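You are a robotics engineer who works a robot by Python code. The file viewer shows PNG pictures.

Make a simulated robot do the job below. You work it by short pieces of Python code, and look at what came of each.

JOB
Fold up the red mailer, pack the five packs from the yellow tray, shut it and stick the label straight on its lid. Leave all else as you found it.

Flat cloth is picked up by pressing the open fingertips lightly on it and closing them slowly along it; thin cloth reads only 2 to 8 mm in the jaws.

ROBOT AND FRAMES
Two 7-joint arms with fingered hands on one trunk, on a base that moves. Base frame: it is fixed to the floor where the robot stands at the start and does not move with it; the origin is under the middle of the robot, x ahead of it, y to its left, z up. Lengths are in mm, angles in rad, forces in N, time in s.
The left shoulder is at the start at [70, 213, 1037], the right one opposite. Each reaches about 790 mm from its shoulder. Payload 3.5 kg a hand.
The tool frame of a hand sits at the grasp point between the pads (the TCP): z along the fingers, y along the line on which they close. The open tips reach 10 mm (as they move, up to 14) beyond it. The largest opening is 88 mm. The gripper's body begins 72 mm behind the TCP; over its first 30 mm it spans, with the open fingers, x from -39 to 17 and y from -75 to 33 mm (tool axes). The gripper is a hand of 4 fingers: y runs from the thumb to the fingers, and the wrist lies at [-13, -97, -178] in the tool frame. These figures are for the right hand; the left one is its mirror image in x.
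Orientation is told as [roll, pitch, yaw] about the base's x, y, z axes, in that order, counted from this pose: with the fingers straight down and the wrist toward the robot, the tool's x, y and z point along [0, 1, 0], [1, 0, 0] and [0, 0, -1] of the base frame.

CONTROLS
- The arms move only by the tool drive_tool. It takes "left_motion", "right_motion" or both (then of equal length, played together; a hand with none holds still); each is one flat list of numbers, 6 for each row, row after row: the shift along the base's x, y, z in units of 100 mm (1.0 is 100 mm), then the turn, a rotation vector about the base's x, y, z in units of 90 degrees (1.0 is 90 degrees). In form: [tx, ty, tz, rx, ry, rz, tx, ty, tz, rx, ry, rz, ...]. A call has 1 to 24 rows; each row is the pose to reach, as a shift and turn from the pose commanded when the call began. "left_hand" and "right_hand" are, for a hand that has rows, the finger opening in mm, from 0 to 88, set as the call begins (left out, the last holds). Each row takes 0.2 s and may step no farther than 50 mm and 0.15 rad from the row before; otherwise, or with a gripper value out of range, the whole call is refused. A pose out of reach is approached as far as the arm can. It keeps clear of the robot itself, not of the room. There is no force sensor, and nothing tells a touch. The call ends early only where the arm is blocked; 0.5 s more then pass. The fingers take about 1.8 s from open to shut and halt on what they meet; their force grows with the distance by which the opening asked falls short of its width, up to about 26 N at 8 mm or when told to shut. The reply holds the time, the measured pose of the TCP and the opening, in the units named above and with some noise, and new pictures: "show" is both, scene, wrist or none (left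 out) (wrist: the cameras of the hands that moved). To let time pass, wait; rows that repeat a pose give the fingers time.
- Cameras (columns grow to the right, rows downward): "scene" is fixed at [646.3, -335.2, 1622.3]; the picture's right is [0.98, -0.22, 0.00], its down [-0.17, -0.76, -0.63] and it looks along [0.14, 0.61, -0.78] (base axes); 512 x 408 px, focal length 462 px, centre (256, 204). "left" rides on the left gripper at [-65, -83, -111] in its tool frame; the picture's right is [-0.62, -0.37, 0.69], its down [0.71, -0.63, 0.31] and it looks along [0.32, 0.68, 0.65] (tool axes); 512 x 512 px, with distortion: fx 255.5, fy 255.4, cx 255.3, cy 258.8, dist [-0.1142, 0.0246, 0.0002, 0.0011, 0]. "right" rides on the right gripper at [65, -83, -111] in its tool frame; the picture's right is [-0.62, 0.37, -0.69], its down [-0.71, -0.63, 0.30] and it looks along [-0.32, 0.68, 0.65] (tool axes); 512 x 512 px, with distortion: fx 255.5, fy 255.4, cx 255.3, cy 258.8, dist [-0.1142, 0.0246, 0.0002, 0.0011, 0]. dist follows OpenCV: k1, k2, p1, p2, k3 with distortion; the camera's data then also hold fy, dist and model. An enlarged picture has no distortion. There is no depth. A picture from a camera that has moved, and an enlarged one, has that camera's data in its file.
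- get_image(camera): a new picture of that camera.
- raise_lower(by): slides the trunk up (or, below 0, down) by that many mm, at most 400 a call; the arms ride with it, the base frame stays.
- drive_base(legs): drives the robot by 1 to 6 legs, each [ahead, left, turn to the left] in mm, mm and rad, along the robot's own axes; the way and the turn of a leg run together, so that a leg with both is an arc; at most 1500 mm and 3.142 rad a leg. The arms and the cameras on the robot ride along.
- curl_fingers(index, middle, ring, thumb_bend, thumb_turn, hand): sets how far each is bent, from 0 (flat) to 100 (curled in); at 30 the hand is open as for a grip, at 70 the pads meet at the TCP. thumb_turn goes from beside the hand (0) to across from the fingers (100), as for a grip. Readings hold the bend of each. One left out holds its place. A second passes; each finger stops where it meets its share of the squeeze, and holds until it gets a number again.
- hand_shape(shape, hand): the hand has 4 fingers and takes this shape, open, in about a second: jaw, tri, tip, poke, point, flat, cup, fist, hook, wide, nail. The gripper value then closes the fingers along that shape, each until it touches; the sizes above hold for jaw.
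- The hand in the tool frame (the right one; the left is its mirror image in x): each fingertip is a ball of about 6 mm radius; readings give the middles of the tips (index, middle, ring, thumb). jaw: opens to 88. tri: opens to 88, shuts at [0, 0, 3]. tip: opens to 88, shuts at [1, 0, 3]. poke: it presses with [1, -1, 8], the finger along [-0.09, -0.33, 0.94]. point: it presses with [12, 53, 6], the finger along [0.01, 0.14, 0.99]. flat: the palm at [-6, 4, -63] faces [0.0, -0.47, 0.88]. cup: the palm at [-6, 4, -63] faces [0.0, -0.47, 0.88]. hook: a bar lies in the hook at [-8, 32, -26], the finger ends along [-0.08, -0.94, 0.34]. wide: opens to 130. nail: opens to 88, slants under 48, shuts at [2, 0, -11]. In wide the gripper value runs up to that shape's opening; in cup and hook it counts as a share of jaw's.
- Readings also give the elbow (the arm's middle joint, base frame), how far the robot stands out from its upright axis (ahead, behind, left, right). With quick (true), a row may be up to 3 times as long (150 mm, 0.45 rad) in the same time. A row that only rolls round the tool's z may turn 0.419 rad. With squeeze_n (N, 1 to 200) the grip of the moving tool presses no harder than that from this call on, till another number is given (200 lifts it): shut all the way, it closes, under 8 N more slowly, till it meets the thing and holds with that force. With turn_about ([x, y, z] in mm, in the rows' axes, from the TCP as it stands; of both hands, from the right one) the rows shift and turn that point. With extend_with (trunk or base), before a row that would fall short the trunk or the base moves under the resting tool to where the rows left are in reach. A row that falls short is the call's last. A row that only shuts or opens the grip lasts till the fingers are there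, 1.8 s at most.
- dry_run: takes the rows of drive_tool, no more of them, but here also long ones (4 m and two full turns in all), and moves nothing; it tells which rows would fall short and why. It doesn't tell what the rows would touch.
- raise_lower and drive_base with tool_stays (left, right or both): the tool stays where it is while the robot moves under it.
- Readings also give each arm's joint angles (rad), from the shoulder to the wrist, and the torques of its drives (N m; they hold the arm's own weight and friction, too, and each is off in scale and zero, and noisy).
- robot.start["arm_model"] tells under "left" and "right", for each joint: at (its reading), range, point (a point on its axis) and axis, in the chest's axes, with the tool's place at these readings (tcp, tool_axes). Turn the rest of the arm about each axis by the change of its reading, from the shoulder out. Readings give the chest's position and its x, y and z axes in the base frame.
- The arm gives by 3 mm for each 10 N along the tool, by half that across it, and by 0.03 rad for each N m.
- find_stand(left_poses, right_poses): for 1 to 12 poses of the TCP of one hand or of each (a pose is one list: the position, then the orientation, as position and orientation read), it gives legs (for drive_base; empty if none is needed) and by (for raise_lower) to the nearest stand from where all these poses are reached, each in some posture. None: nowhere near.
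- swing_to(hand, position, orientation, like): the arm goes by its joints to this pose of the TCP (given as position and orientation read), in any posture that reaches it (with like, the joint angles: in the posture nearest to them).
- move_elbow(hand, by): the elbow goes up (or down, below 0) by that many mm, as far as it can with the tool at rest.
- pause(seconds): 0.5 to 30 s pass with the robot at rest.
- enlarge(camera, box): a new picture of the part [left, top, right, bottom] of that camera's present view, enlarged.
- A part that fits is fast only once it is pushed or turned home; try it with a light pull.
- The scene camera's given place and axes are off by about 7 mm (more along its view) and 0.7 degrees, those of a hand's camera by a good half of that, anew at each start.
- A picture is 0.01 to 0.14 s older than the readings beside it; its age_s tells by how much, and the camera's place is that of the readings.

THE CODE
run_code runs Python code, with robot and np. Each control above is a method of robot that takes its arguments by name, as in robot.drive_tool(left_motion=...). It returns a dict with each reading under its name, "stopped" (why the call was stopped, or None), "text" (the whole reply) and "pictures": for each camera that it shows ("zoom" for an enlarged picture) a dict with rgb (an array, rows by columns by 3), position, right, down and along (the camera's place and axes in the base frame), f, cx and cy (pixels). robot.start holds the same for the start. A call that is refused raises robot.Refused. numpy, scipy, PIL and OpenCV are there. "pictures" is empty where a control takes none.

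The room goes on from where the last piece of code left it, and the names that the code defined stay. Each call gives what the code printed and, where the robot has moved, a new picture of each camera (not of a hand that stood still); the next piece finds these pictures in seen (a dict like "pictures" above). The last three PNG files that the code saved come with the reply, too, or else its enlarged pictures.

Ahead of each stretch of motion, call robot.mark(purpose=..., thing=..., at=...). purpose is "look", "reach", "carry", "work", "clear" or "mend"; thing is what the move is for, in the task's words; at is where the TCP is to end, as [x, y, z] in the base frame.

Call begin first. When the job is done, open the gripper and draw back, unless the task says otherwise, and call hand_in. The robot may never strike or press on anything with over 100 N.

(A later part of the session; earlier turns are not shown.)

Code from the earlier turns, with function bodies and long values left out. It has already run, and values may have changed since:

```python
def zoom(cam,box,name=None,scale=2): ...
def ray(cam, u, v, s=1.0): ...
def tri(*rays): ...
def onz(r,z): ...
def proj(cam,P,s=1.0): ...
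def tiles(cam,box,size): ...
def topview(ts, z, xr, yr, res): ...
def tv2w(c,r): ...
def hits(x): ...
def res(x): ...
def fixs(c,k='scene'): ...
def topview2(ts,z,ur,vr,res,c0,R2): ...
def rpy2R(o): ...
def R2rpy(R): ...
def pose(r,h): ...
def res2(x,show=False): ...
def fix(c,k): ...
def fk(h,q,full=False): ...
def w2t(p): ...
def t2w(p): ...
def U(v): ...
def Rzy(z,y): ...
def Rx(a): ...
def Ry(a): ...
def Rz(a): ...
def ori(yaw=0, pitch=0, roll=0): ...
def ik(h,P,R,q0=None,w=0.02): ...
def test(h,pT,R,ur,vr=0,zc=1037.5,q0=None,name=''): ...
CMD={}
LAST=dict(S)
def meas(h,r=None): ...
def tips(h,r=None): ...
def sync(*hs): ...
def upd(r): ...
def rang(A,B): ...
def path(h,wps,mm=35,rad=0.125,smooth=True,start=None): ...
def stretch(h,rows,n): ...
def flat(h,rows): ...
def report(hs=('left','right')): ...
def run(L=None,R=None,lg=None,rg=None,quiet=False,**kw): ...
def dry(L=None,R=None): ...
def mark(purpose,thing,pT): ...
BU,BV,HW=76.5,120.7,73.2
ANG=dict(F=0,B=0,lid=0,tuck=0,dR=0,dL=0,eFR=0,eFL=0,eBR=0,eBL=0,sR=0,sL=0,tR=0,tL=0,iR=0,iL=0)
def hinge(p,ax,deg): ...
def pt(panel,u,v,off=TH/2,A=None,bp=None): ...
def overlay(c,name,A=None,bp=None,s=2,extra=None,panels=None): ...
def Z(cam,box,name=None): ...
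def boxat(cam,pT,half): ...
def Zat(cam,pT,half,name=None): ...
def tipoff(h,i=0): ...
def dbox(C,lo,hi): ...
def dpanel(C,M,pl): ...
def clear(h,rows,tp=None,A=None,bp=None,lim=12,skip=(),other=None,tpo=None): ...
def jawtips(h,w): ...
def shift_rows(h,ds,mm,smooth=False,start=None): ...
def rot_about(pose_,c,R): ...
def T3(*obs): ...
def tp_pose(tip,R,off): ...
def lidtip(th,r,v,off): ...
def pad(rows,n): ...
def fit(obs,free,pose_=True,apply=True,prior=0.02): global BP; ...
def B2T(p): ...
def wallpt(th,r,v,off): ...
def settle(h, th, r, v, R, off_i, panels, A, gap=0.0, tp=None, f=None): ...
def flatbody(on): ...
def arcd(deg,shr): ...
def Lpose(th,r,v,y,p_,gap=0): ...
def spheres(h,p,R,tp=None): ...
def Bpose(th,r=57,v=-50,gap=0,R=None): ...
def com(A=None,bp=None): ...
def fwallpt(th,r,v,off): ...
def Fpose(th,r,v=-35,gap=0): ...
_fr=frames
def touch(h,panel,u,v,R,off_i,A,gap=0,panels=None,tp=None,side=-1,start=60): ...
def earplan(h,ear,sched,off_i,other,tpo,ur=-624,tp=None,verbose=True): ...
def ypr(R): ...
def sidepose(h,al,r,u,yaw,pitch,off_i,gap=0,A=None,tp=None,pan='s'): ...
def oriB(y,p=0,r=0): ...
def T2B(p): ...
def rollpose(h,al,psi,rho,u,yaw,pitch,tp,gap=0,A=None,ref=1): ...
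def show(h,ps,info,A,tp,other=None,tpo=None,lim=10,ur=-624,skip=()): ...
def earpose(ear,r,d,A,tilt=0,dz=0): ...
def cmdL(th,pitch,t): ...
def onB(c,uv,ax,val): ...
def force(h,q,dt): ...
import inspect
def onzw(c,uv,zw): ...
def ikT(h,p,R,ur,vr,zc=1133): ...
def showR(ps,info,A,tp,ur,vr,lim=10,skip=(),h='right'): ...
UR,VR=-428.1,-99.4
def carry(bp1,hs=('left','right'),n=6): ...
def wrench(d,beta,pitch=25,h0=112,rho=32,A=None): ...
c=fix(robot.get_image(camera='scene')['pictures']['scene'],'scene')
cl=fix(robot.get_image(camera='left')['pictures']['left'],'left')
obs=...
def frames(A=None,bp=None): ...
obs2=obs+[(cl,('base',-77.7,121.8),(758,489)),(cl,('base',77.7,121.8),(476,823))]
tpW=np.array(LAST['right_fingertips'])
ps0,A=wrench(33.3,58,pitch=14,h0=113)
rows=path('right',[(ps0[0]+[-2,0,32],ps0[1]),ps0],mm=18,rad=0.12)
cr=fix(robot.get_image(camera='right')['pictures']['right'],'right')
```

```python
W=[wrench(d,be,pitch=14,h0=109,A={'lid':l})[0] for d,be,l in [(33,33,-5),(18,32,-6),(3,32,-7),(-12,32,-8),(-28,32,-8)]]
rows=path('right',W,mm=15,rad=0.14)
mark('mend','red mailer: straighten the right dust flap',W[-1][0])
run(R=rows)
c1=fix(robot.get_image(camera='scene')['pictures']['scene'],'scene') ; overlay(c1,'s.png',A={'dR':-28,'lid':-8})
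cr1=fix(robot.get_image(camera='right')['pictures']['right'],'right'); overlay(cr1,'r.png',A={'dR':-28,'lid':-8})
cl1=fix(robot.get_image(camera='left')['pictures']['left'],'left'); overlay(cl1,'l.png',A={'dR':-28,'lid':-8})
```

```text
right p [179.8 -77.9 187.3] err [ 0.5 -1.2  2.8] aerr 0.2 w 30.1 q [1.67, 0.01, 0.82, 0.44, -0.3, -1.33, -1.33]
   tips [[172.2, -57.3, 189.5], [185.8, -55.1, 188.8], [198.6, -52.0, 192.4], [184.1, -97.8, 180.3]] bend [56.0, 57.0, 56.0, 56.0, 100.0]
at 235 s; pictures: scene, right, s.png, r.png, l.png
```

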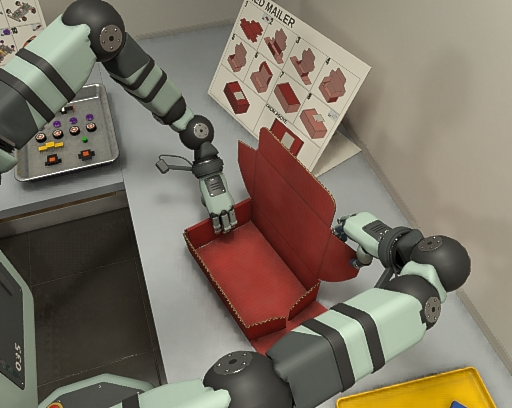

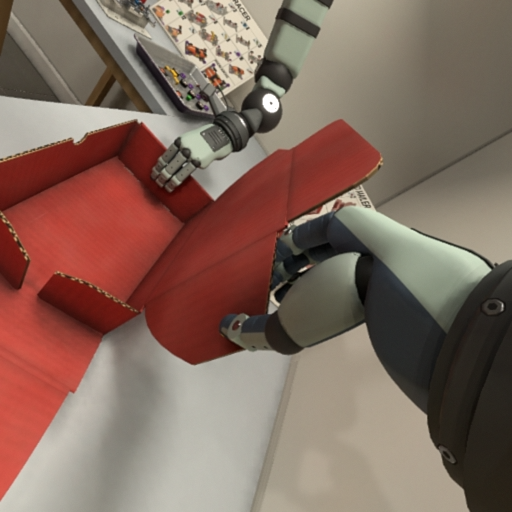

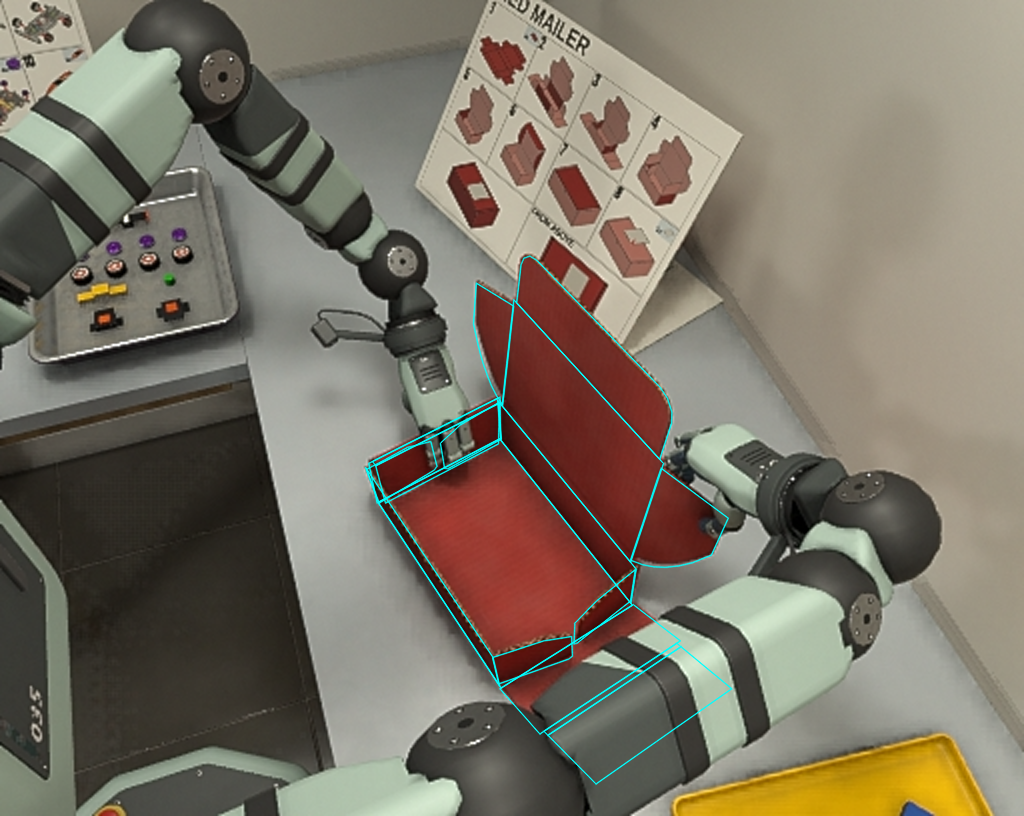

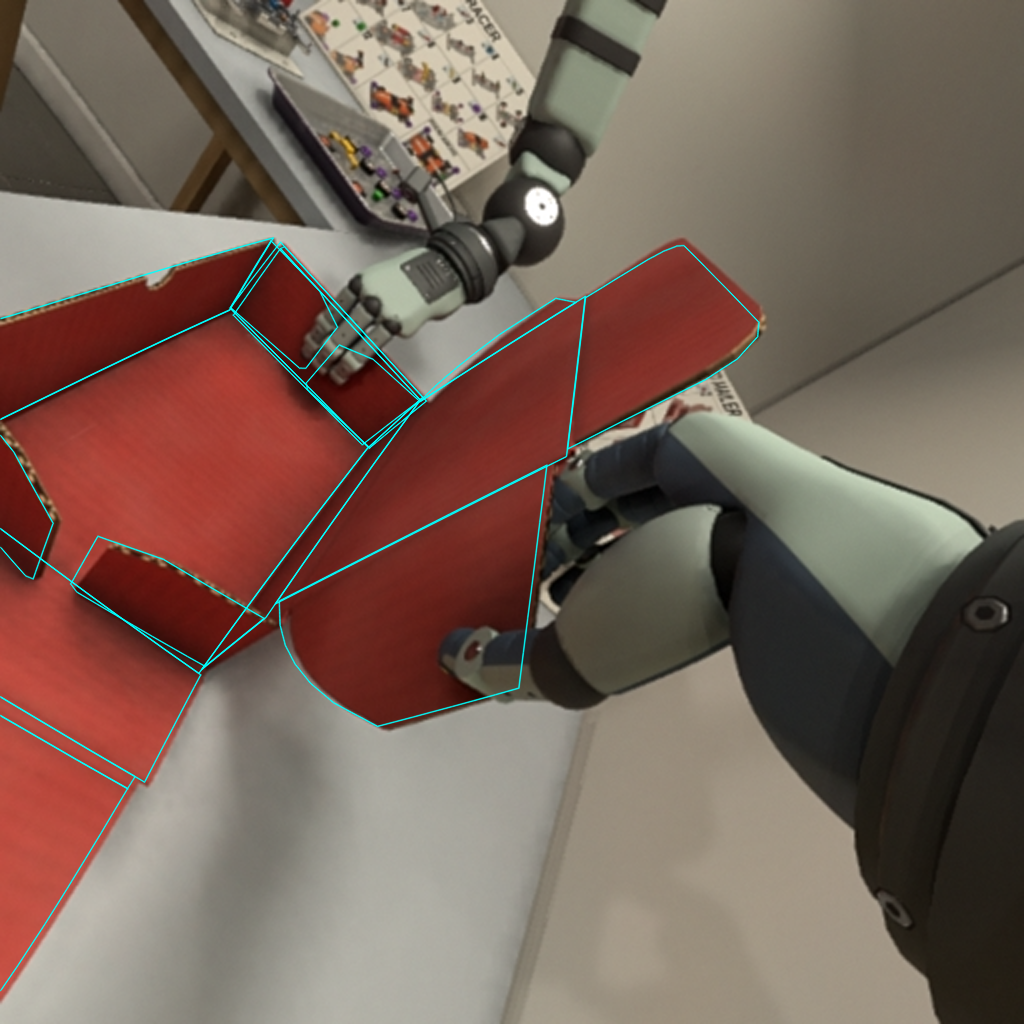

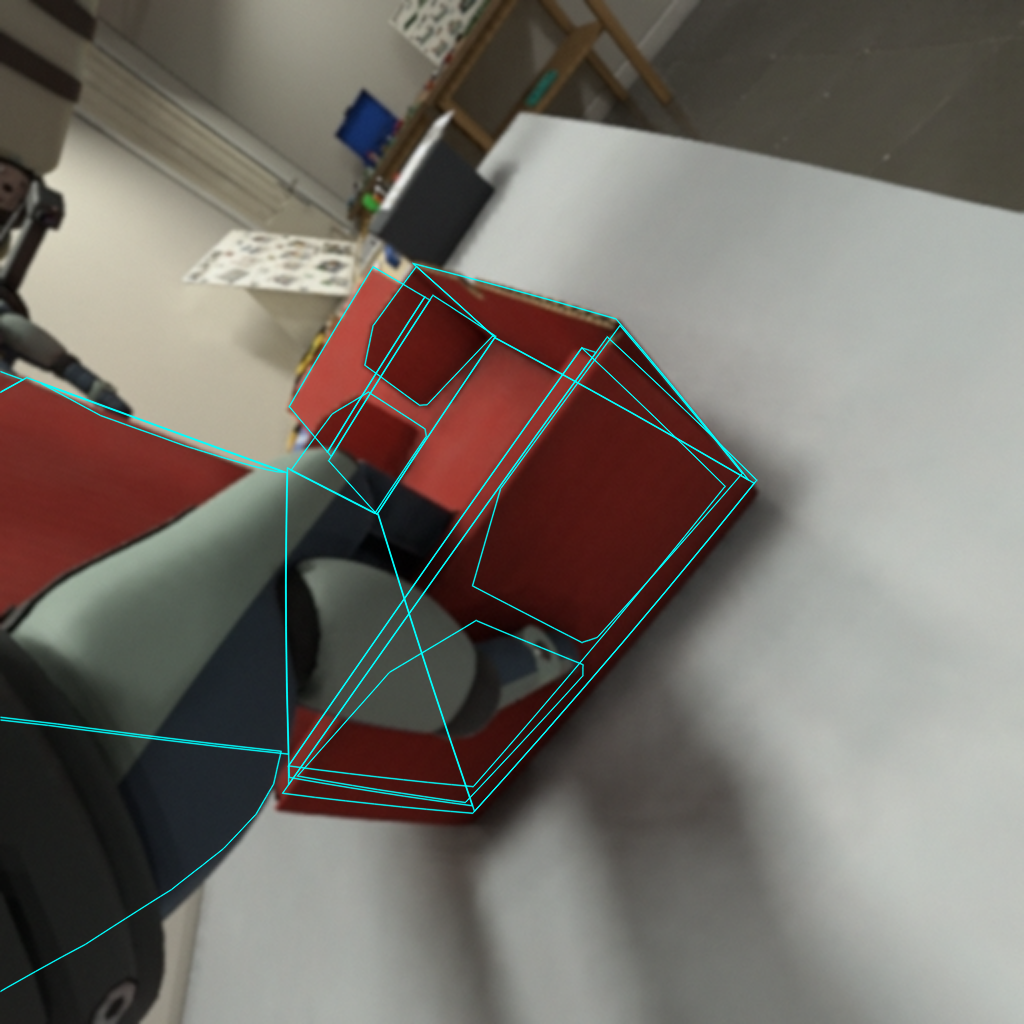

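```python
ANG.update(B=89.5,lid=-4)
W=[wrench(d,be,pitch=14,h0=h,A={'lid':l})[0] for d,be,l,h in [(-8,34,-4,111),(2,54,-3,114)]]
rows=path('right',W,mm=15,rad=0.14)
run(R=rows)
c1=fix(robot.get_image(camera='scene')['pictures']['scene'],'scene') ; overlay(c1,'s.png',A={'dR':0})
cr1=fix(robot.get_image(camera='right')['pictures']['right'],'right'); overlay(cr1,'r.png',A={'dR':0})
cl1=fix(robot.get_image(camera='left')['pictures']['left'],'left'); overlay(cl1,'l.png',A={'dR':0})
```

```text
right p [164.6 -88.2 194. ] err [ 0.2 -1.5  2.6] aerr 0.3 w 30.1 q [2.2, 0.19, 0.58, 1.58, -0.04, -0.06, -0.81]
   tips [[175.5, -69.3, 196.1], [186.2, -78.7, 195.5], [196.6, -86.9, 199.2], [151.2, -103.5, 185.5]] bend [56.0, 57.0, 56.0, 56.0, 100.0]
at 238 s; pictures: scene, right, s.png, r.png, l.png
```

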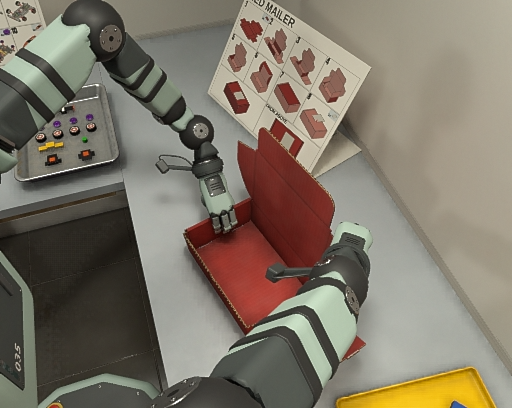

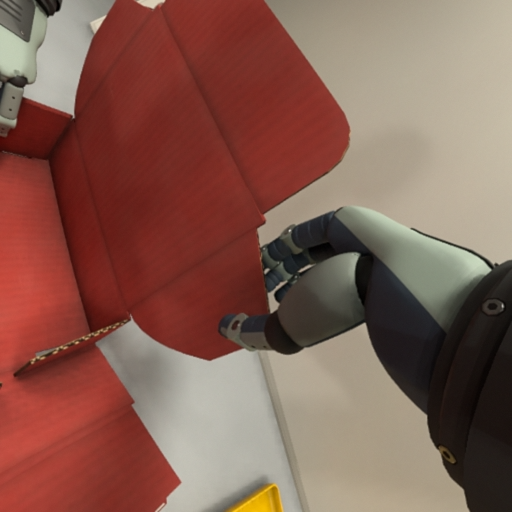

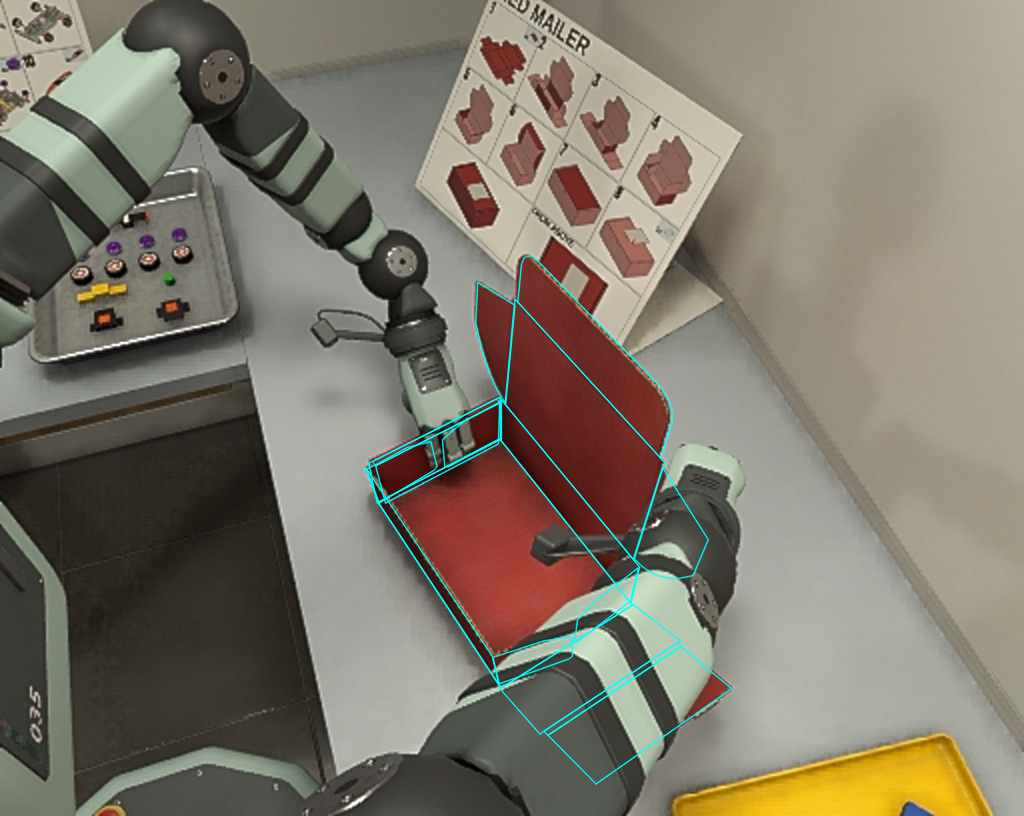

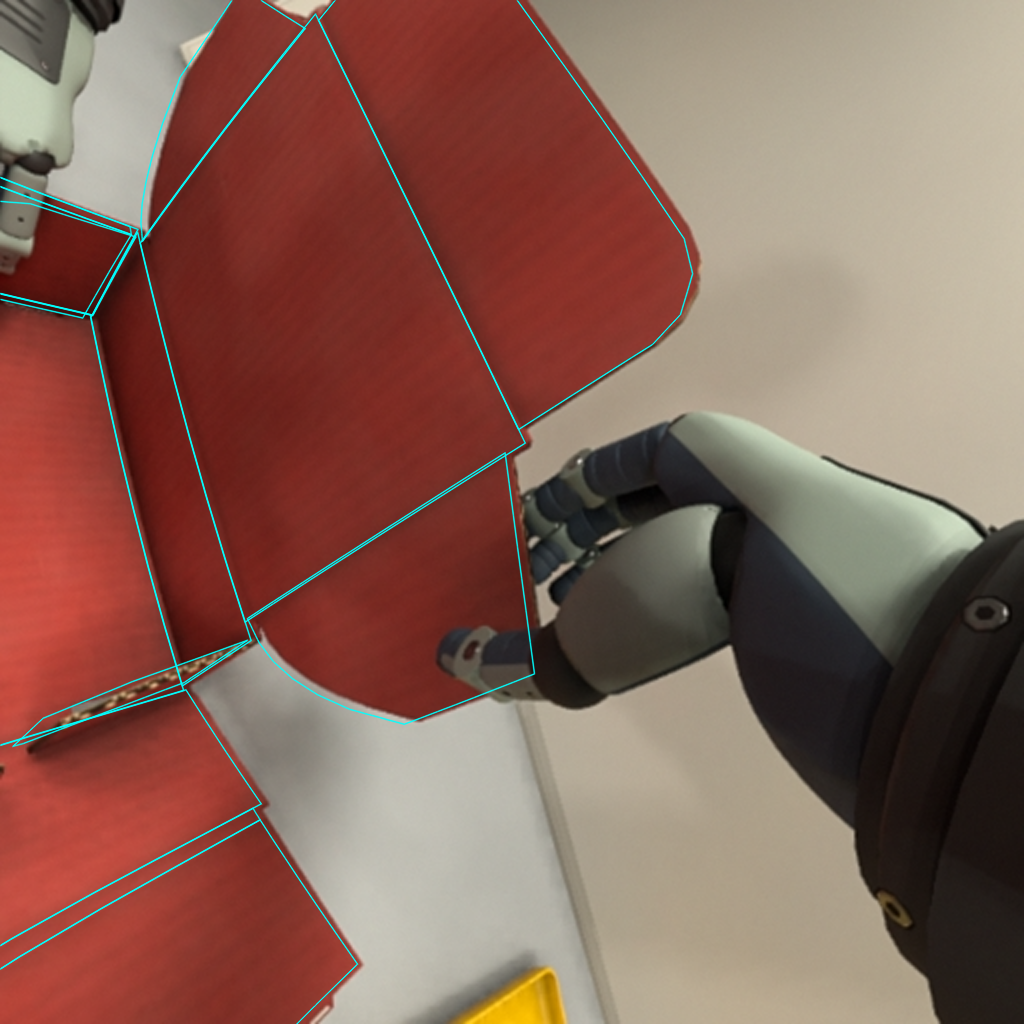

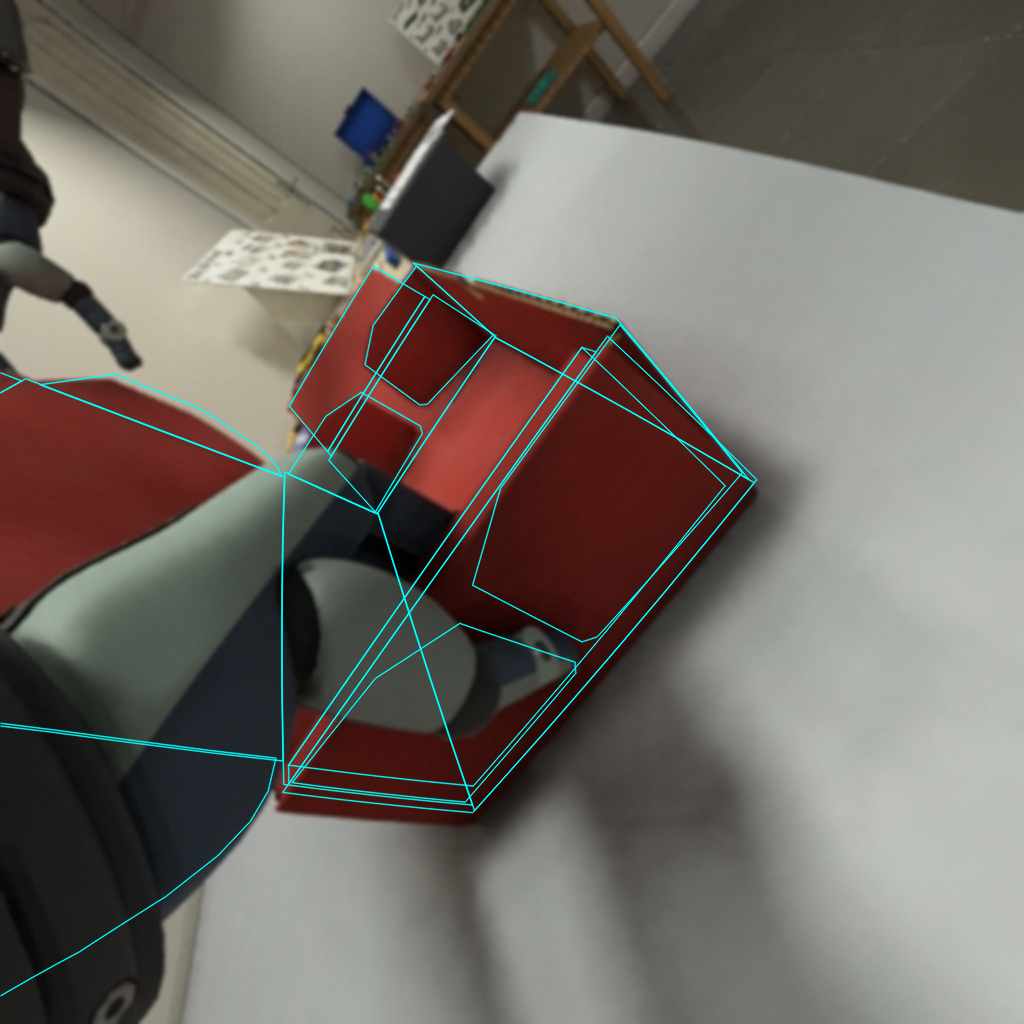

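```python
ANG.update(dR=-3,eBR=81,B=89,lid=-3.5)
p0,R0_=CMD['right']
tpG=np.array([[6,60,-3],[-9,61,-2],[-24,60,-5],[0,2,1.]])
Rw=oriB(78,20)
wp=tp_pose(B2T(np.array([0,-275,100.])),Rw,tpG[1])
wps=[(B2T(T2B(p0)+[-2,-42,4]),oriB(42,15)),(B2T(np.array([50,-262,150.])),oriB(62,18)),wp]
rows=path('right',wps,mm=38,rad=0.14)
clear('right',rows,tp=tpW,lim=25);clear('right',[wp],tp=tpG,lim=40)
print(ikT('right',*wp,UR,VR));dry(R=rows)
```

```text
right 7 rows; near: {'dR': (-1.4, 'i1', 0)}
right 1 rows; near: {'iR': (25.8, 'i1', 0)}
0/0.56
7 rows: every row is in reach
right fingertips at the last pose, as now bent (base frame): [[828.0, -169.0, 865.0], [843.0, -167.0, 865.0], [856.0, -165.0, 868.0], [839.0, -208.0, 850.0]]
at 238 s; pictures: scene
```

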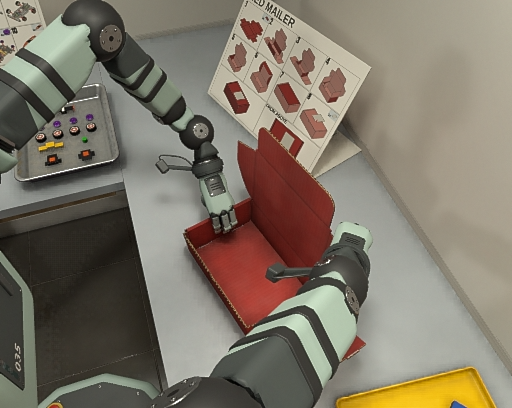

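```python
wps=[(B2T(T2B(p0)+[3,-58,12]),oriB(36,15)),(B2T(np.array([55,-270,160.])),oriB(58,18)),wp]
rows=path('right',wps,mm=38,rad=0.14)
clear('right',path('right',wps,mm=8),tp=tpW,lim=25)
mark('reach','red mailer: right side wall',wp[0])
run(R=rows)
upd(robot.curl_fingers(index=20,middle=20,ring=20,thumb_bend=80,hand='right'));report(['right']);print(LAST['right_fingertips'])
c1=fix(robot.get_image(camera='scene')['pictures']['scene'],'scene') ; overlay(c1,'s.png')
cr1=fix(robot.get_image(camera='right')['pictures']['right'],'right'); overlay(cr1,'r.png')
cl1=fix(robot.get_image(camera='left')['pictures']['left'],'left'); overlay(cl1,'l.png')
```

```text
right 35 rows; near: {'lid': (19.0, 'i0.6', 0), 'tuck': (23.7, 'i0.6', 0), 'dR': (0.6, 'i0.8', 0)}
right p [ 111.5 -292.2   80.8] err [ 2.9 -0.1  3.5] aerr 0.3 w 30.1 q [1.72, 0.6, 0.45, 1.06, -0.72, -1.04, -1.44]
   tips [[106.3, -271.4, 85.1], [120.5, -270.8, 84.5], [133.7, -269.9, 88.2], [112.4, -311.6, 70.3]] bend [56.0, 57.0, 56.0, 56.0, 100.0]
right p [ 111.6 -292.2   80.8] err [ 3.  -0.   3.5] aerr 0.3 w 35.0 q [1.72, 0.6, 0.45, 1.06, -0.72, -1.04, -1.44]
   tips [[103.5, -237.4, 102.6], [118.3, -231.9, 102.1], [133.0, -237.3, 105.1], [106.8, -284.9, 87.2]] bend [23.0, 21.0, 23.0, 83.0, 96.0]
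[[5.8, 59.2, -1.5], [-9.2, 63.6, 0.7], [-23.7, 59.0, -4.1], [4.5, 9.2, -3.5]]
at 242 s; pictures: scene, right, s.png, r.png, l.png
```

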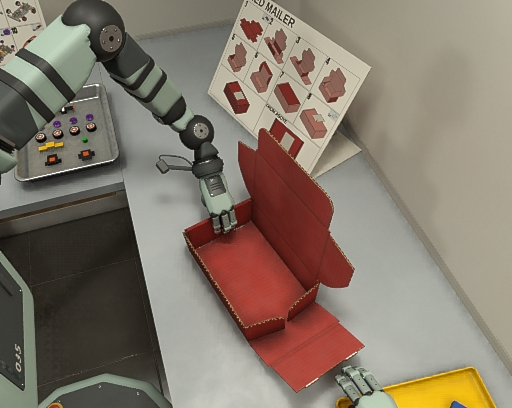

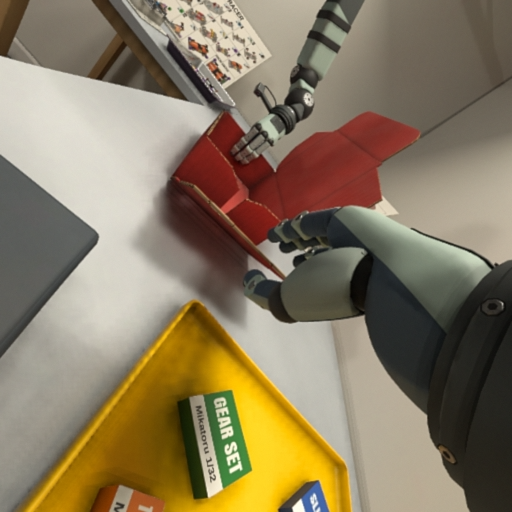

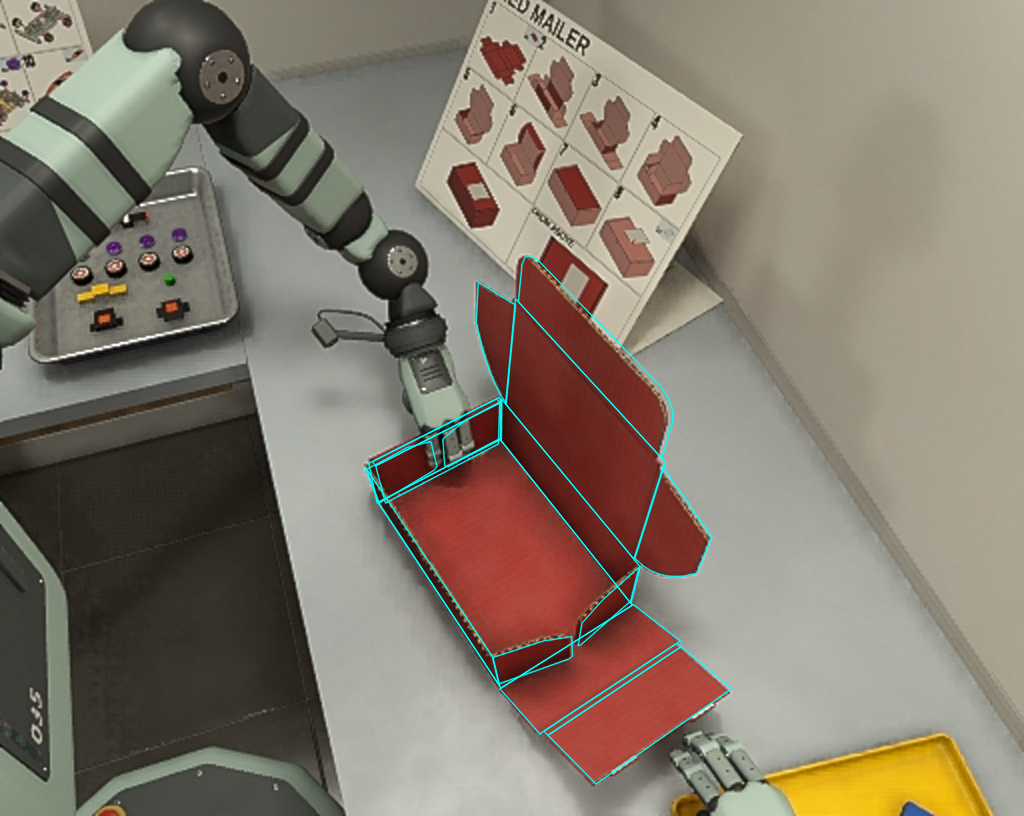

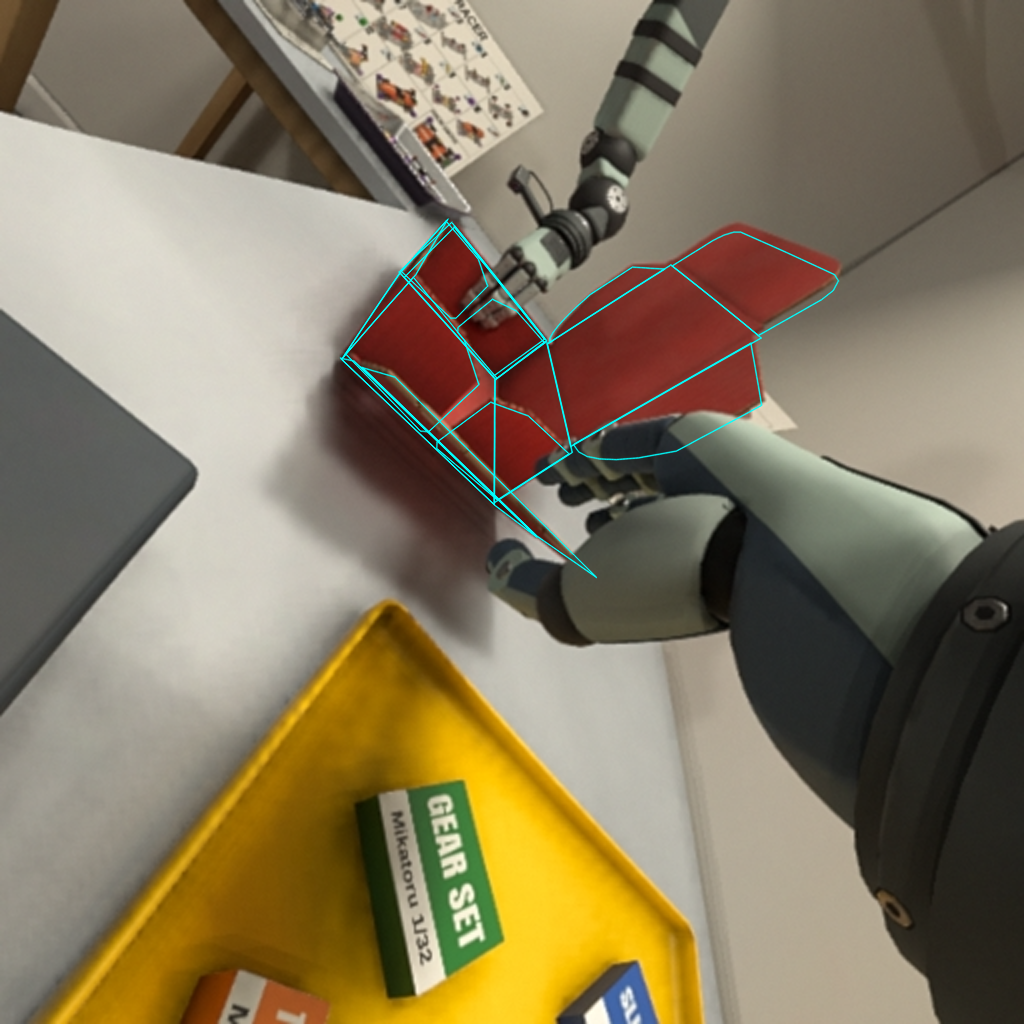

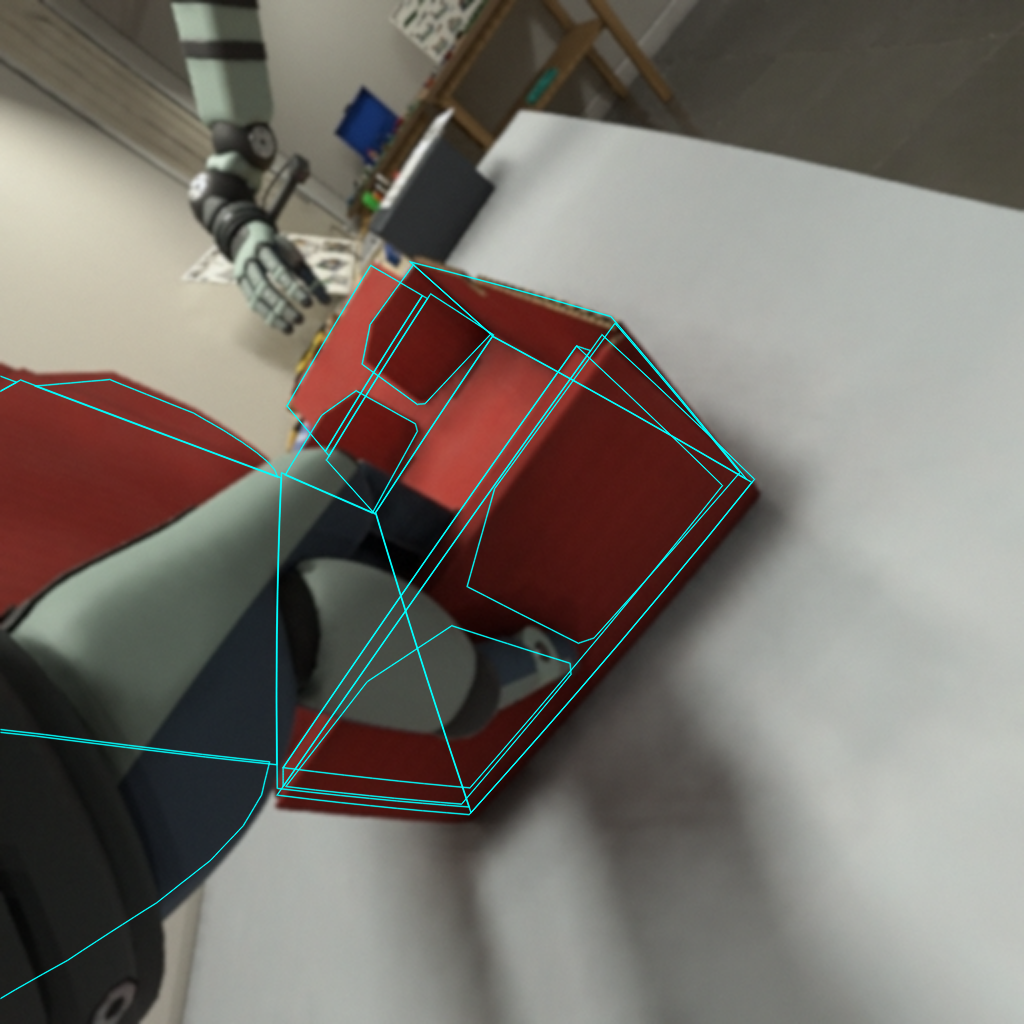

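```python
cr_pk2=cr1
tpG=np.array(LAST['right_fingertips'])
ps1,info,A=rollpose('right',29,2,58,0,84,24,tpG,gap=5);showR(ps1,info,A,tpG,UR,VR,lim=25)
ps2,info,A=rollpose('right',35,4,56,0,84,24,tpG);showR(ps2,info,A,tpG,UR,VR,lim=25)
ps3,info,A=rollpose('right',43,8,55,0,84,25,tpG);showR(ps3,info,A,tpG,UR,VR,lim=25)
pre=(B2T(T2B(ps1[0])+[0,-26,12]),ps1[1])
rows=path('right',[pre,ps1,ps2,ps3],mm=14)
clear('right',path('right',[pre,ps1],mm=6),tp=tpG,lim=20)
```

```text
29 2.0 (14.5, 'iR', 'm0.8') ik 0 0.75 mid [  -0. -248.   57.] th [ -19. -297.   39.] right 1 rows; near: {'printer': (12.5, 'cam', 0), 'tray': (9.0, 't1', 0), 'iR': (4.7, 'm0.8', 0)}
35 4.0 (7.5, 'iR', 'm0.8') ik 0 0.71 mid [  -0. -234.   76.] th [ -19. -284.   58.] right 1 rows; near: {'iR': (-0.3, 'm0.8', 0)}
43 8.0 (7.0, 'iR', 'm1') ik 0 0.57 mid [   0. -219.   94.] th [ -19. -268.   75.] right 1 rows; near: {'iR': (-0.1, 'm1', 0)}
right 11 rows; near: {'iR': (3.5, 'm0.8', 10), 'tray': (9.0, 't1', 10), 'printer': (12.5, 'cam', 10)}
at 242 s; pictures: none, as the robot has not moved
```

```python
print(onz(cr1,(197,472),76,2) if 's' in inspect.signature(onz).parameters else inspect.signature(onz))
ps1,info,A=rollpose('right',29,2,61,0,90,20,tpG,gap=4);showR(ps1,info,A,tpG,UR,VR,lim=35)
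ps2,info,A=rollpose('right',35,4,59,0,88,22,tpG);showR(ps2,info,A,tpG,UR,VR,lim=25)
ps3,info,A=rollpose('right',43,8,57,0,86,24,tpG);showR(ps3,info,A,tpG,UR,VR,lim=25)
pre=(B2T(T2B(ps1[0])+[0,-22,10]),ps1[1])
clear('right',path('right',[pre,ps1],mm=6),tp=tpG,lim=25)
rows=path('right',[pre,ps1,ps2,ps3],mm=14)
mark('work','red mailer: raise the right side wall',ps3[0])
run(R=rows)
c1=fix(robot.get_image(camera='scene')['pictures']['scene'],'scene') ; overlay(c1,'s.png',A=A)
cr1=fix(robot.get_image(camera='right')['pictures']['right'],'right'); overlay(cr1,'r.png',A=A)
z2=Zat('scene',pt('base',0,-150),60,'b.png')
```

```text
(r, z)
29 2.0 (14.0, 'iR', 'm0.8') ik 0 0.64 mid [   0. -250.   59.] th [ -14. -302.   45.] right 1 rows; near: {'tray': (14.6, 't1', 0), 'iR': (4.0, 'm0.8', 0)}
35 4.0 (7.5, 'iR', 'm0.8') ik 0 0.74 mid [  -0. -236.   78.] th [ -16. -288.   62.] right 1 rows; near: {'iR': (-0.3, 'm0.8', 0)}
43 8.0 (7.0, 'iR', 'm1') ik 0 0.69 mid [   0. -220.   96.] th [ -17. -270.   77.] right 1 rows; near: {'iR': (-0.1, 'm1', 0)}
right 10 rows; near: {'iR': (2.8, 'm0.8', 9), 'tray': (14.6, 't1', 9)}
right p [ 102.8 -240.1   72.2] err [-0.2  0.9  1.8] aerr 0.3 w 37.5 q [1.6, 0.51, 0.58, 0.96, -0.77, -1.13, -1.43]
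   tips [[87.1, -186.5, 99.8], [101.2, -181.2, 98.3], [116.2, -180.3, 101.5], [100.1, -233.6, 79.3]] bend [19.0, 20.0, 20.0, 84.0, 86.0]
at 244 s; pictures: scene, right, s.png, r.png, b.png
```

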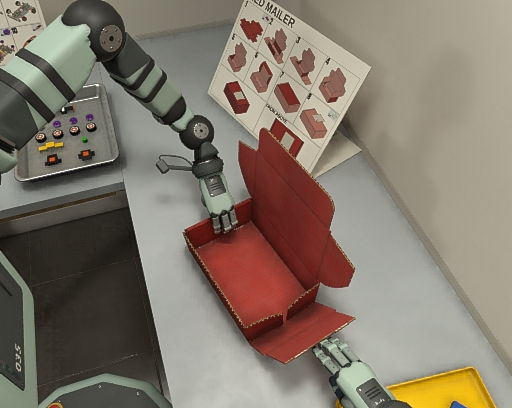

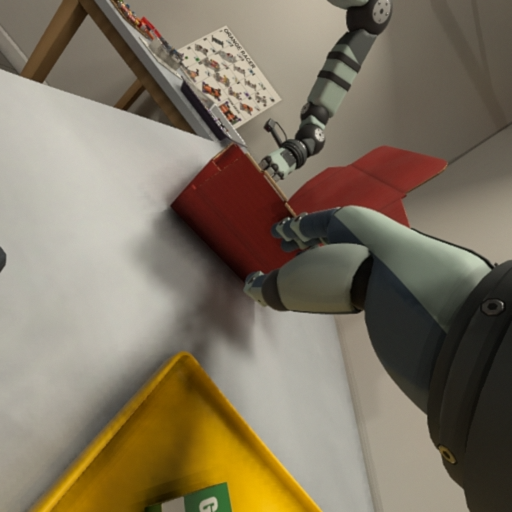

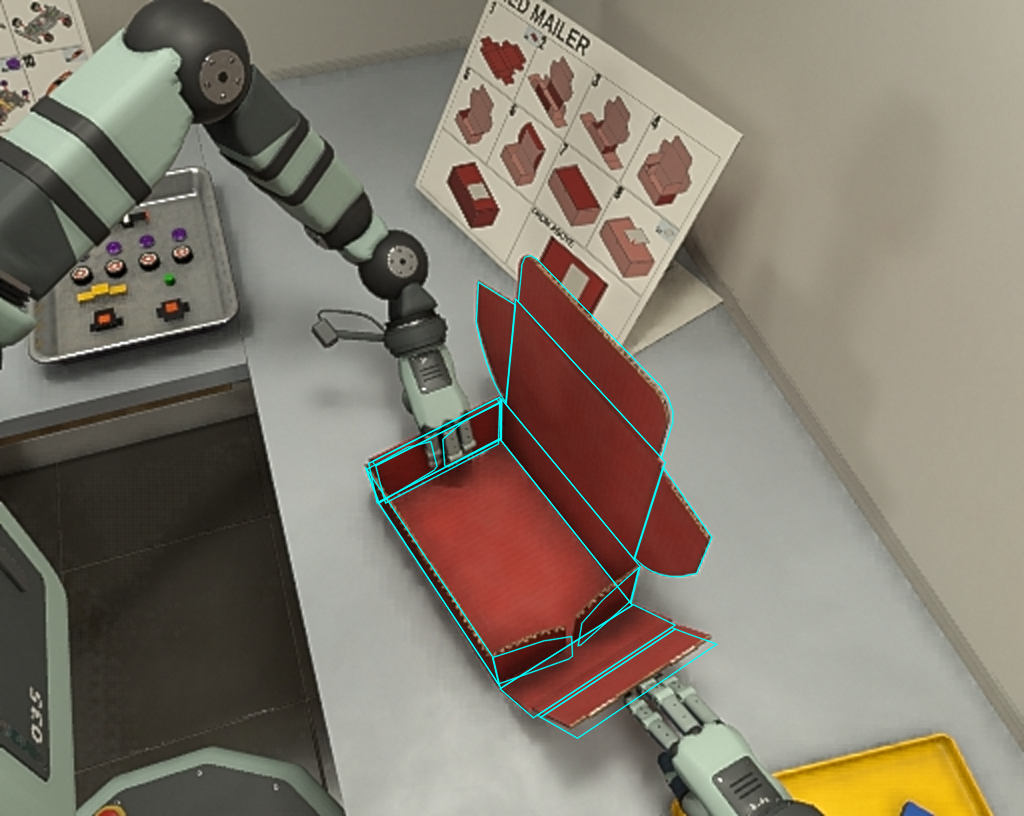

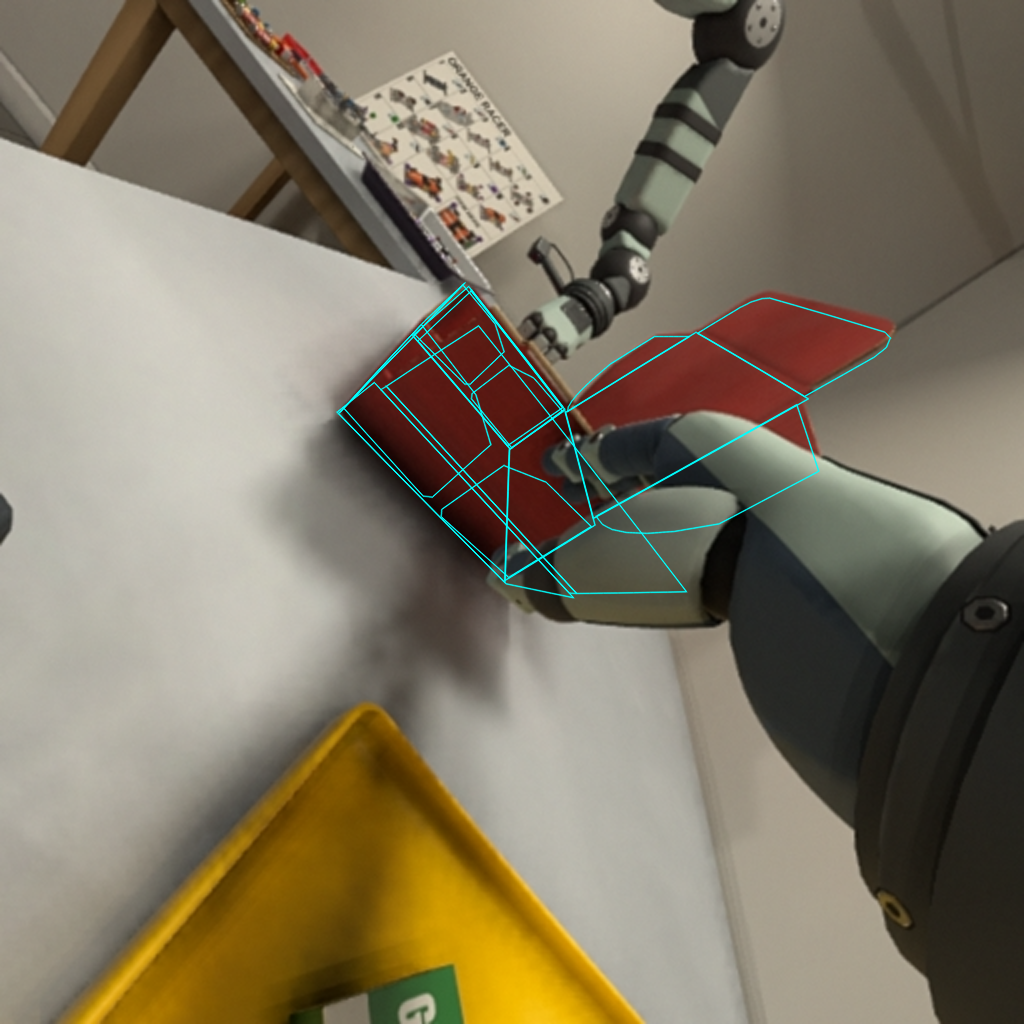

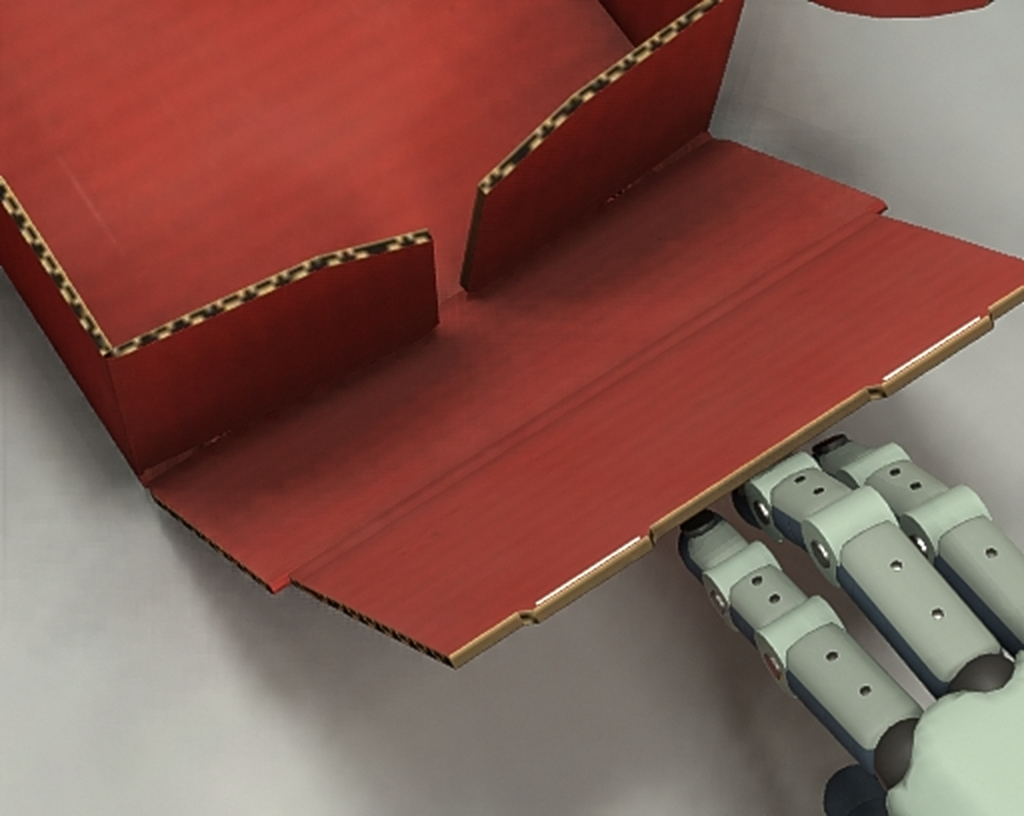

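```python
tpR=jawtips('right',64);ANG.update(eFR=88,eBR=88)
W=[]
for al,psi,rho,pi,yw in [(54,9,54,30,85),(67,10,49,37,83),(79,12,46,42,82)]:
    ps,info,A=rollpose('right',al,psi,rho,0,yw,pi,tpR);showR(ps,info,A,tpR,UR,VR,lim=15,skip=('iR',));W.append(ps)
rows=path('right',W,mm=16,rad=0.06);print(len(rows))
mark('work','red mailer: raise the right side wall',W[-1][0])
run(R=rows,rg=64);print(LAST['right_fingertips'])
c1=fix(robot.get_image(camera='scene')['pictures']['scene'],'scene') ; overlay(c1,'s.png',A=A)
cl1=fix(robot.get_image(camera='left')['pictures']['left'],'left'); overlay(cl1,'l.png',A=A)
z2=Zat('left',pt('base',0,-120)+[0,0,60],70,'b.png')
```

```text
54 9.0 (8.0, 'iR', 'i1') ik 0 0.49 mid [   0. -199.  110.] th [ -15. -265.   73.] right 1 rows; near: {}
67 10.0 (8.0, 'iR', 'i1') ik 0 0.46 mid [  -0. -170.  121.] th [ -16. -231.   76.] right 1 rows; near: {}
79 12.0 (8.5, 'iR', 'i1') ik 0 0.53 mid [   0. -143.  126.] th [ -17. -199.   76.] right 1 rows; near: {}
8
right p [  77.3 -139.9  105.4] err [ 0.5 -1.5  2.9] aerr 0.1 w 66.8 q [1.54, 0.5, 0.72, 1.19, -0.86, -0.89, -1.39]
   tips [[69.0, -110.9, 128.3], [83.8, -107.7, 127.7], [96.4, -109.4, 131.7], [80.5, -167.3, 76.9]] bend [41.0, 41.0, 41.0, 39.0, 99.0]
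[[5.0, 37.4, 2.9], [-10.1, 38.1, 4.4], [-22.4, 38.5, -0.6], [-0.1, -39.6, 2.7]]
at 246 s; pictures: scene, right, s.png, l.png, b.png
```

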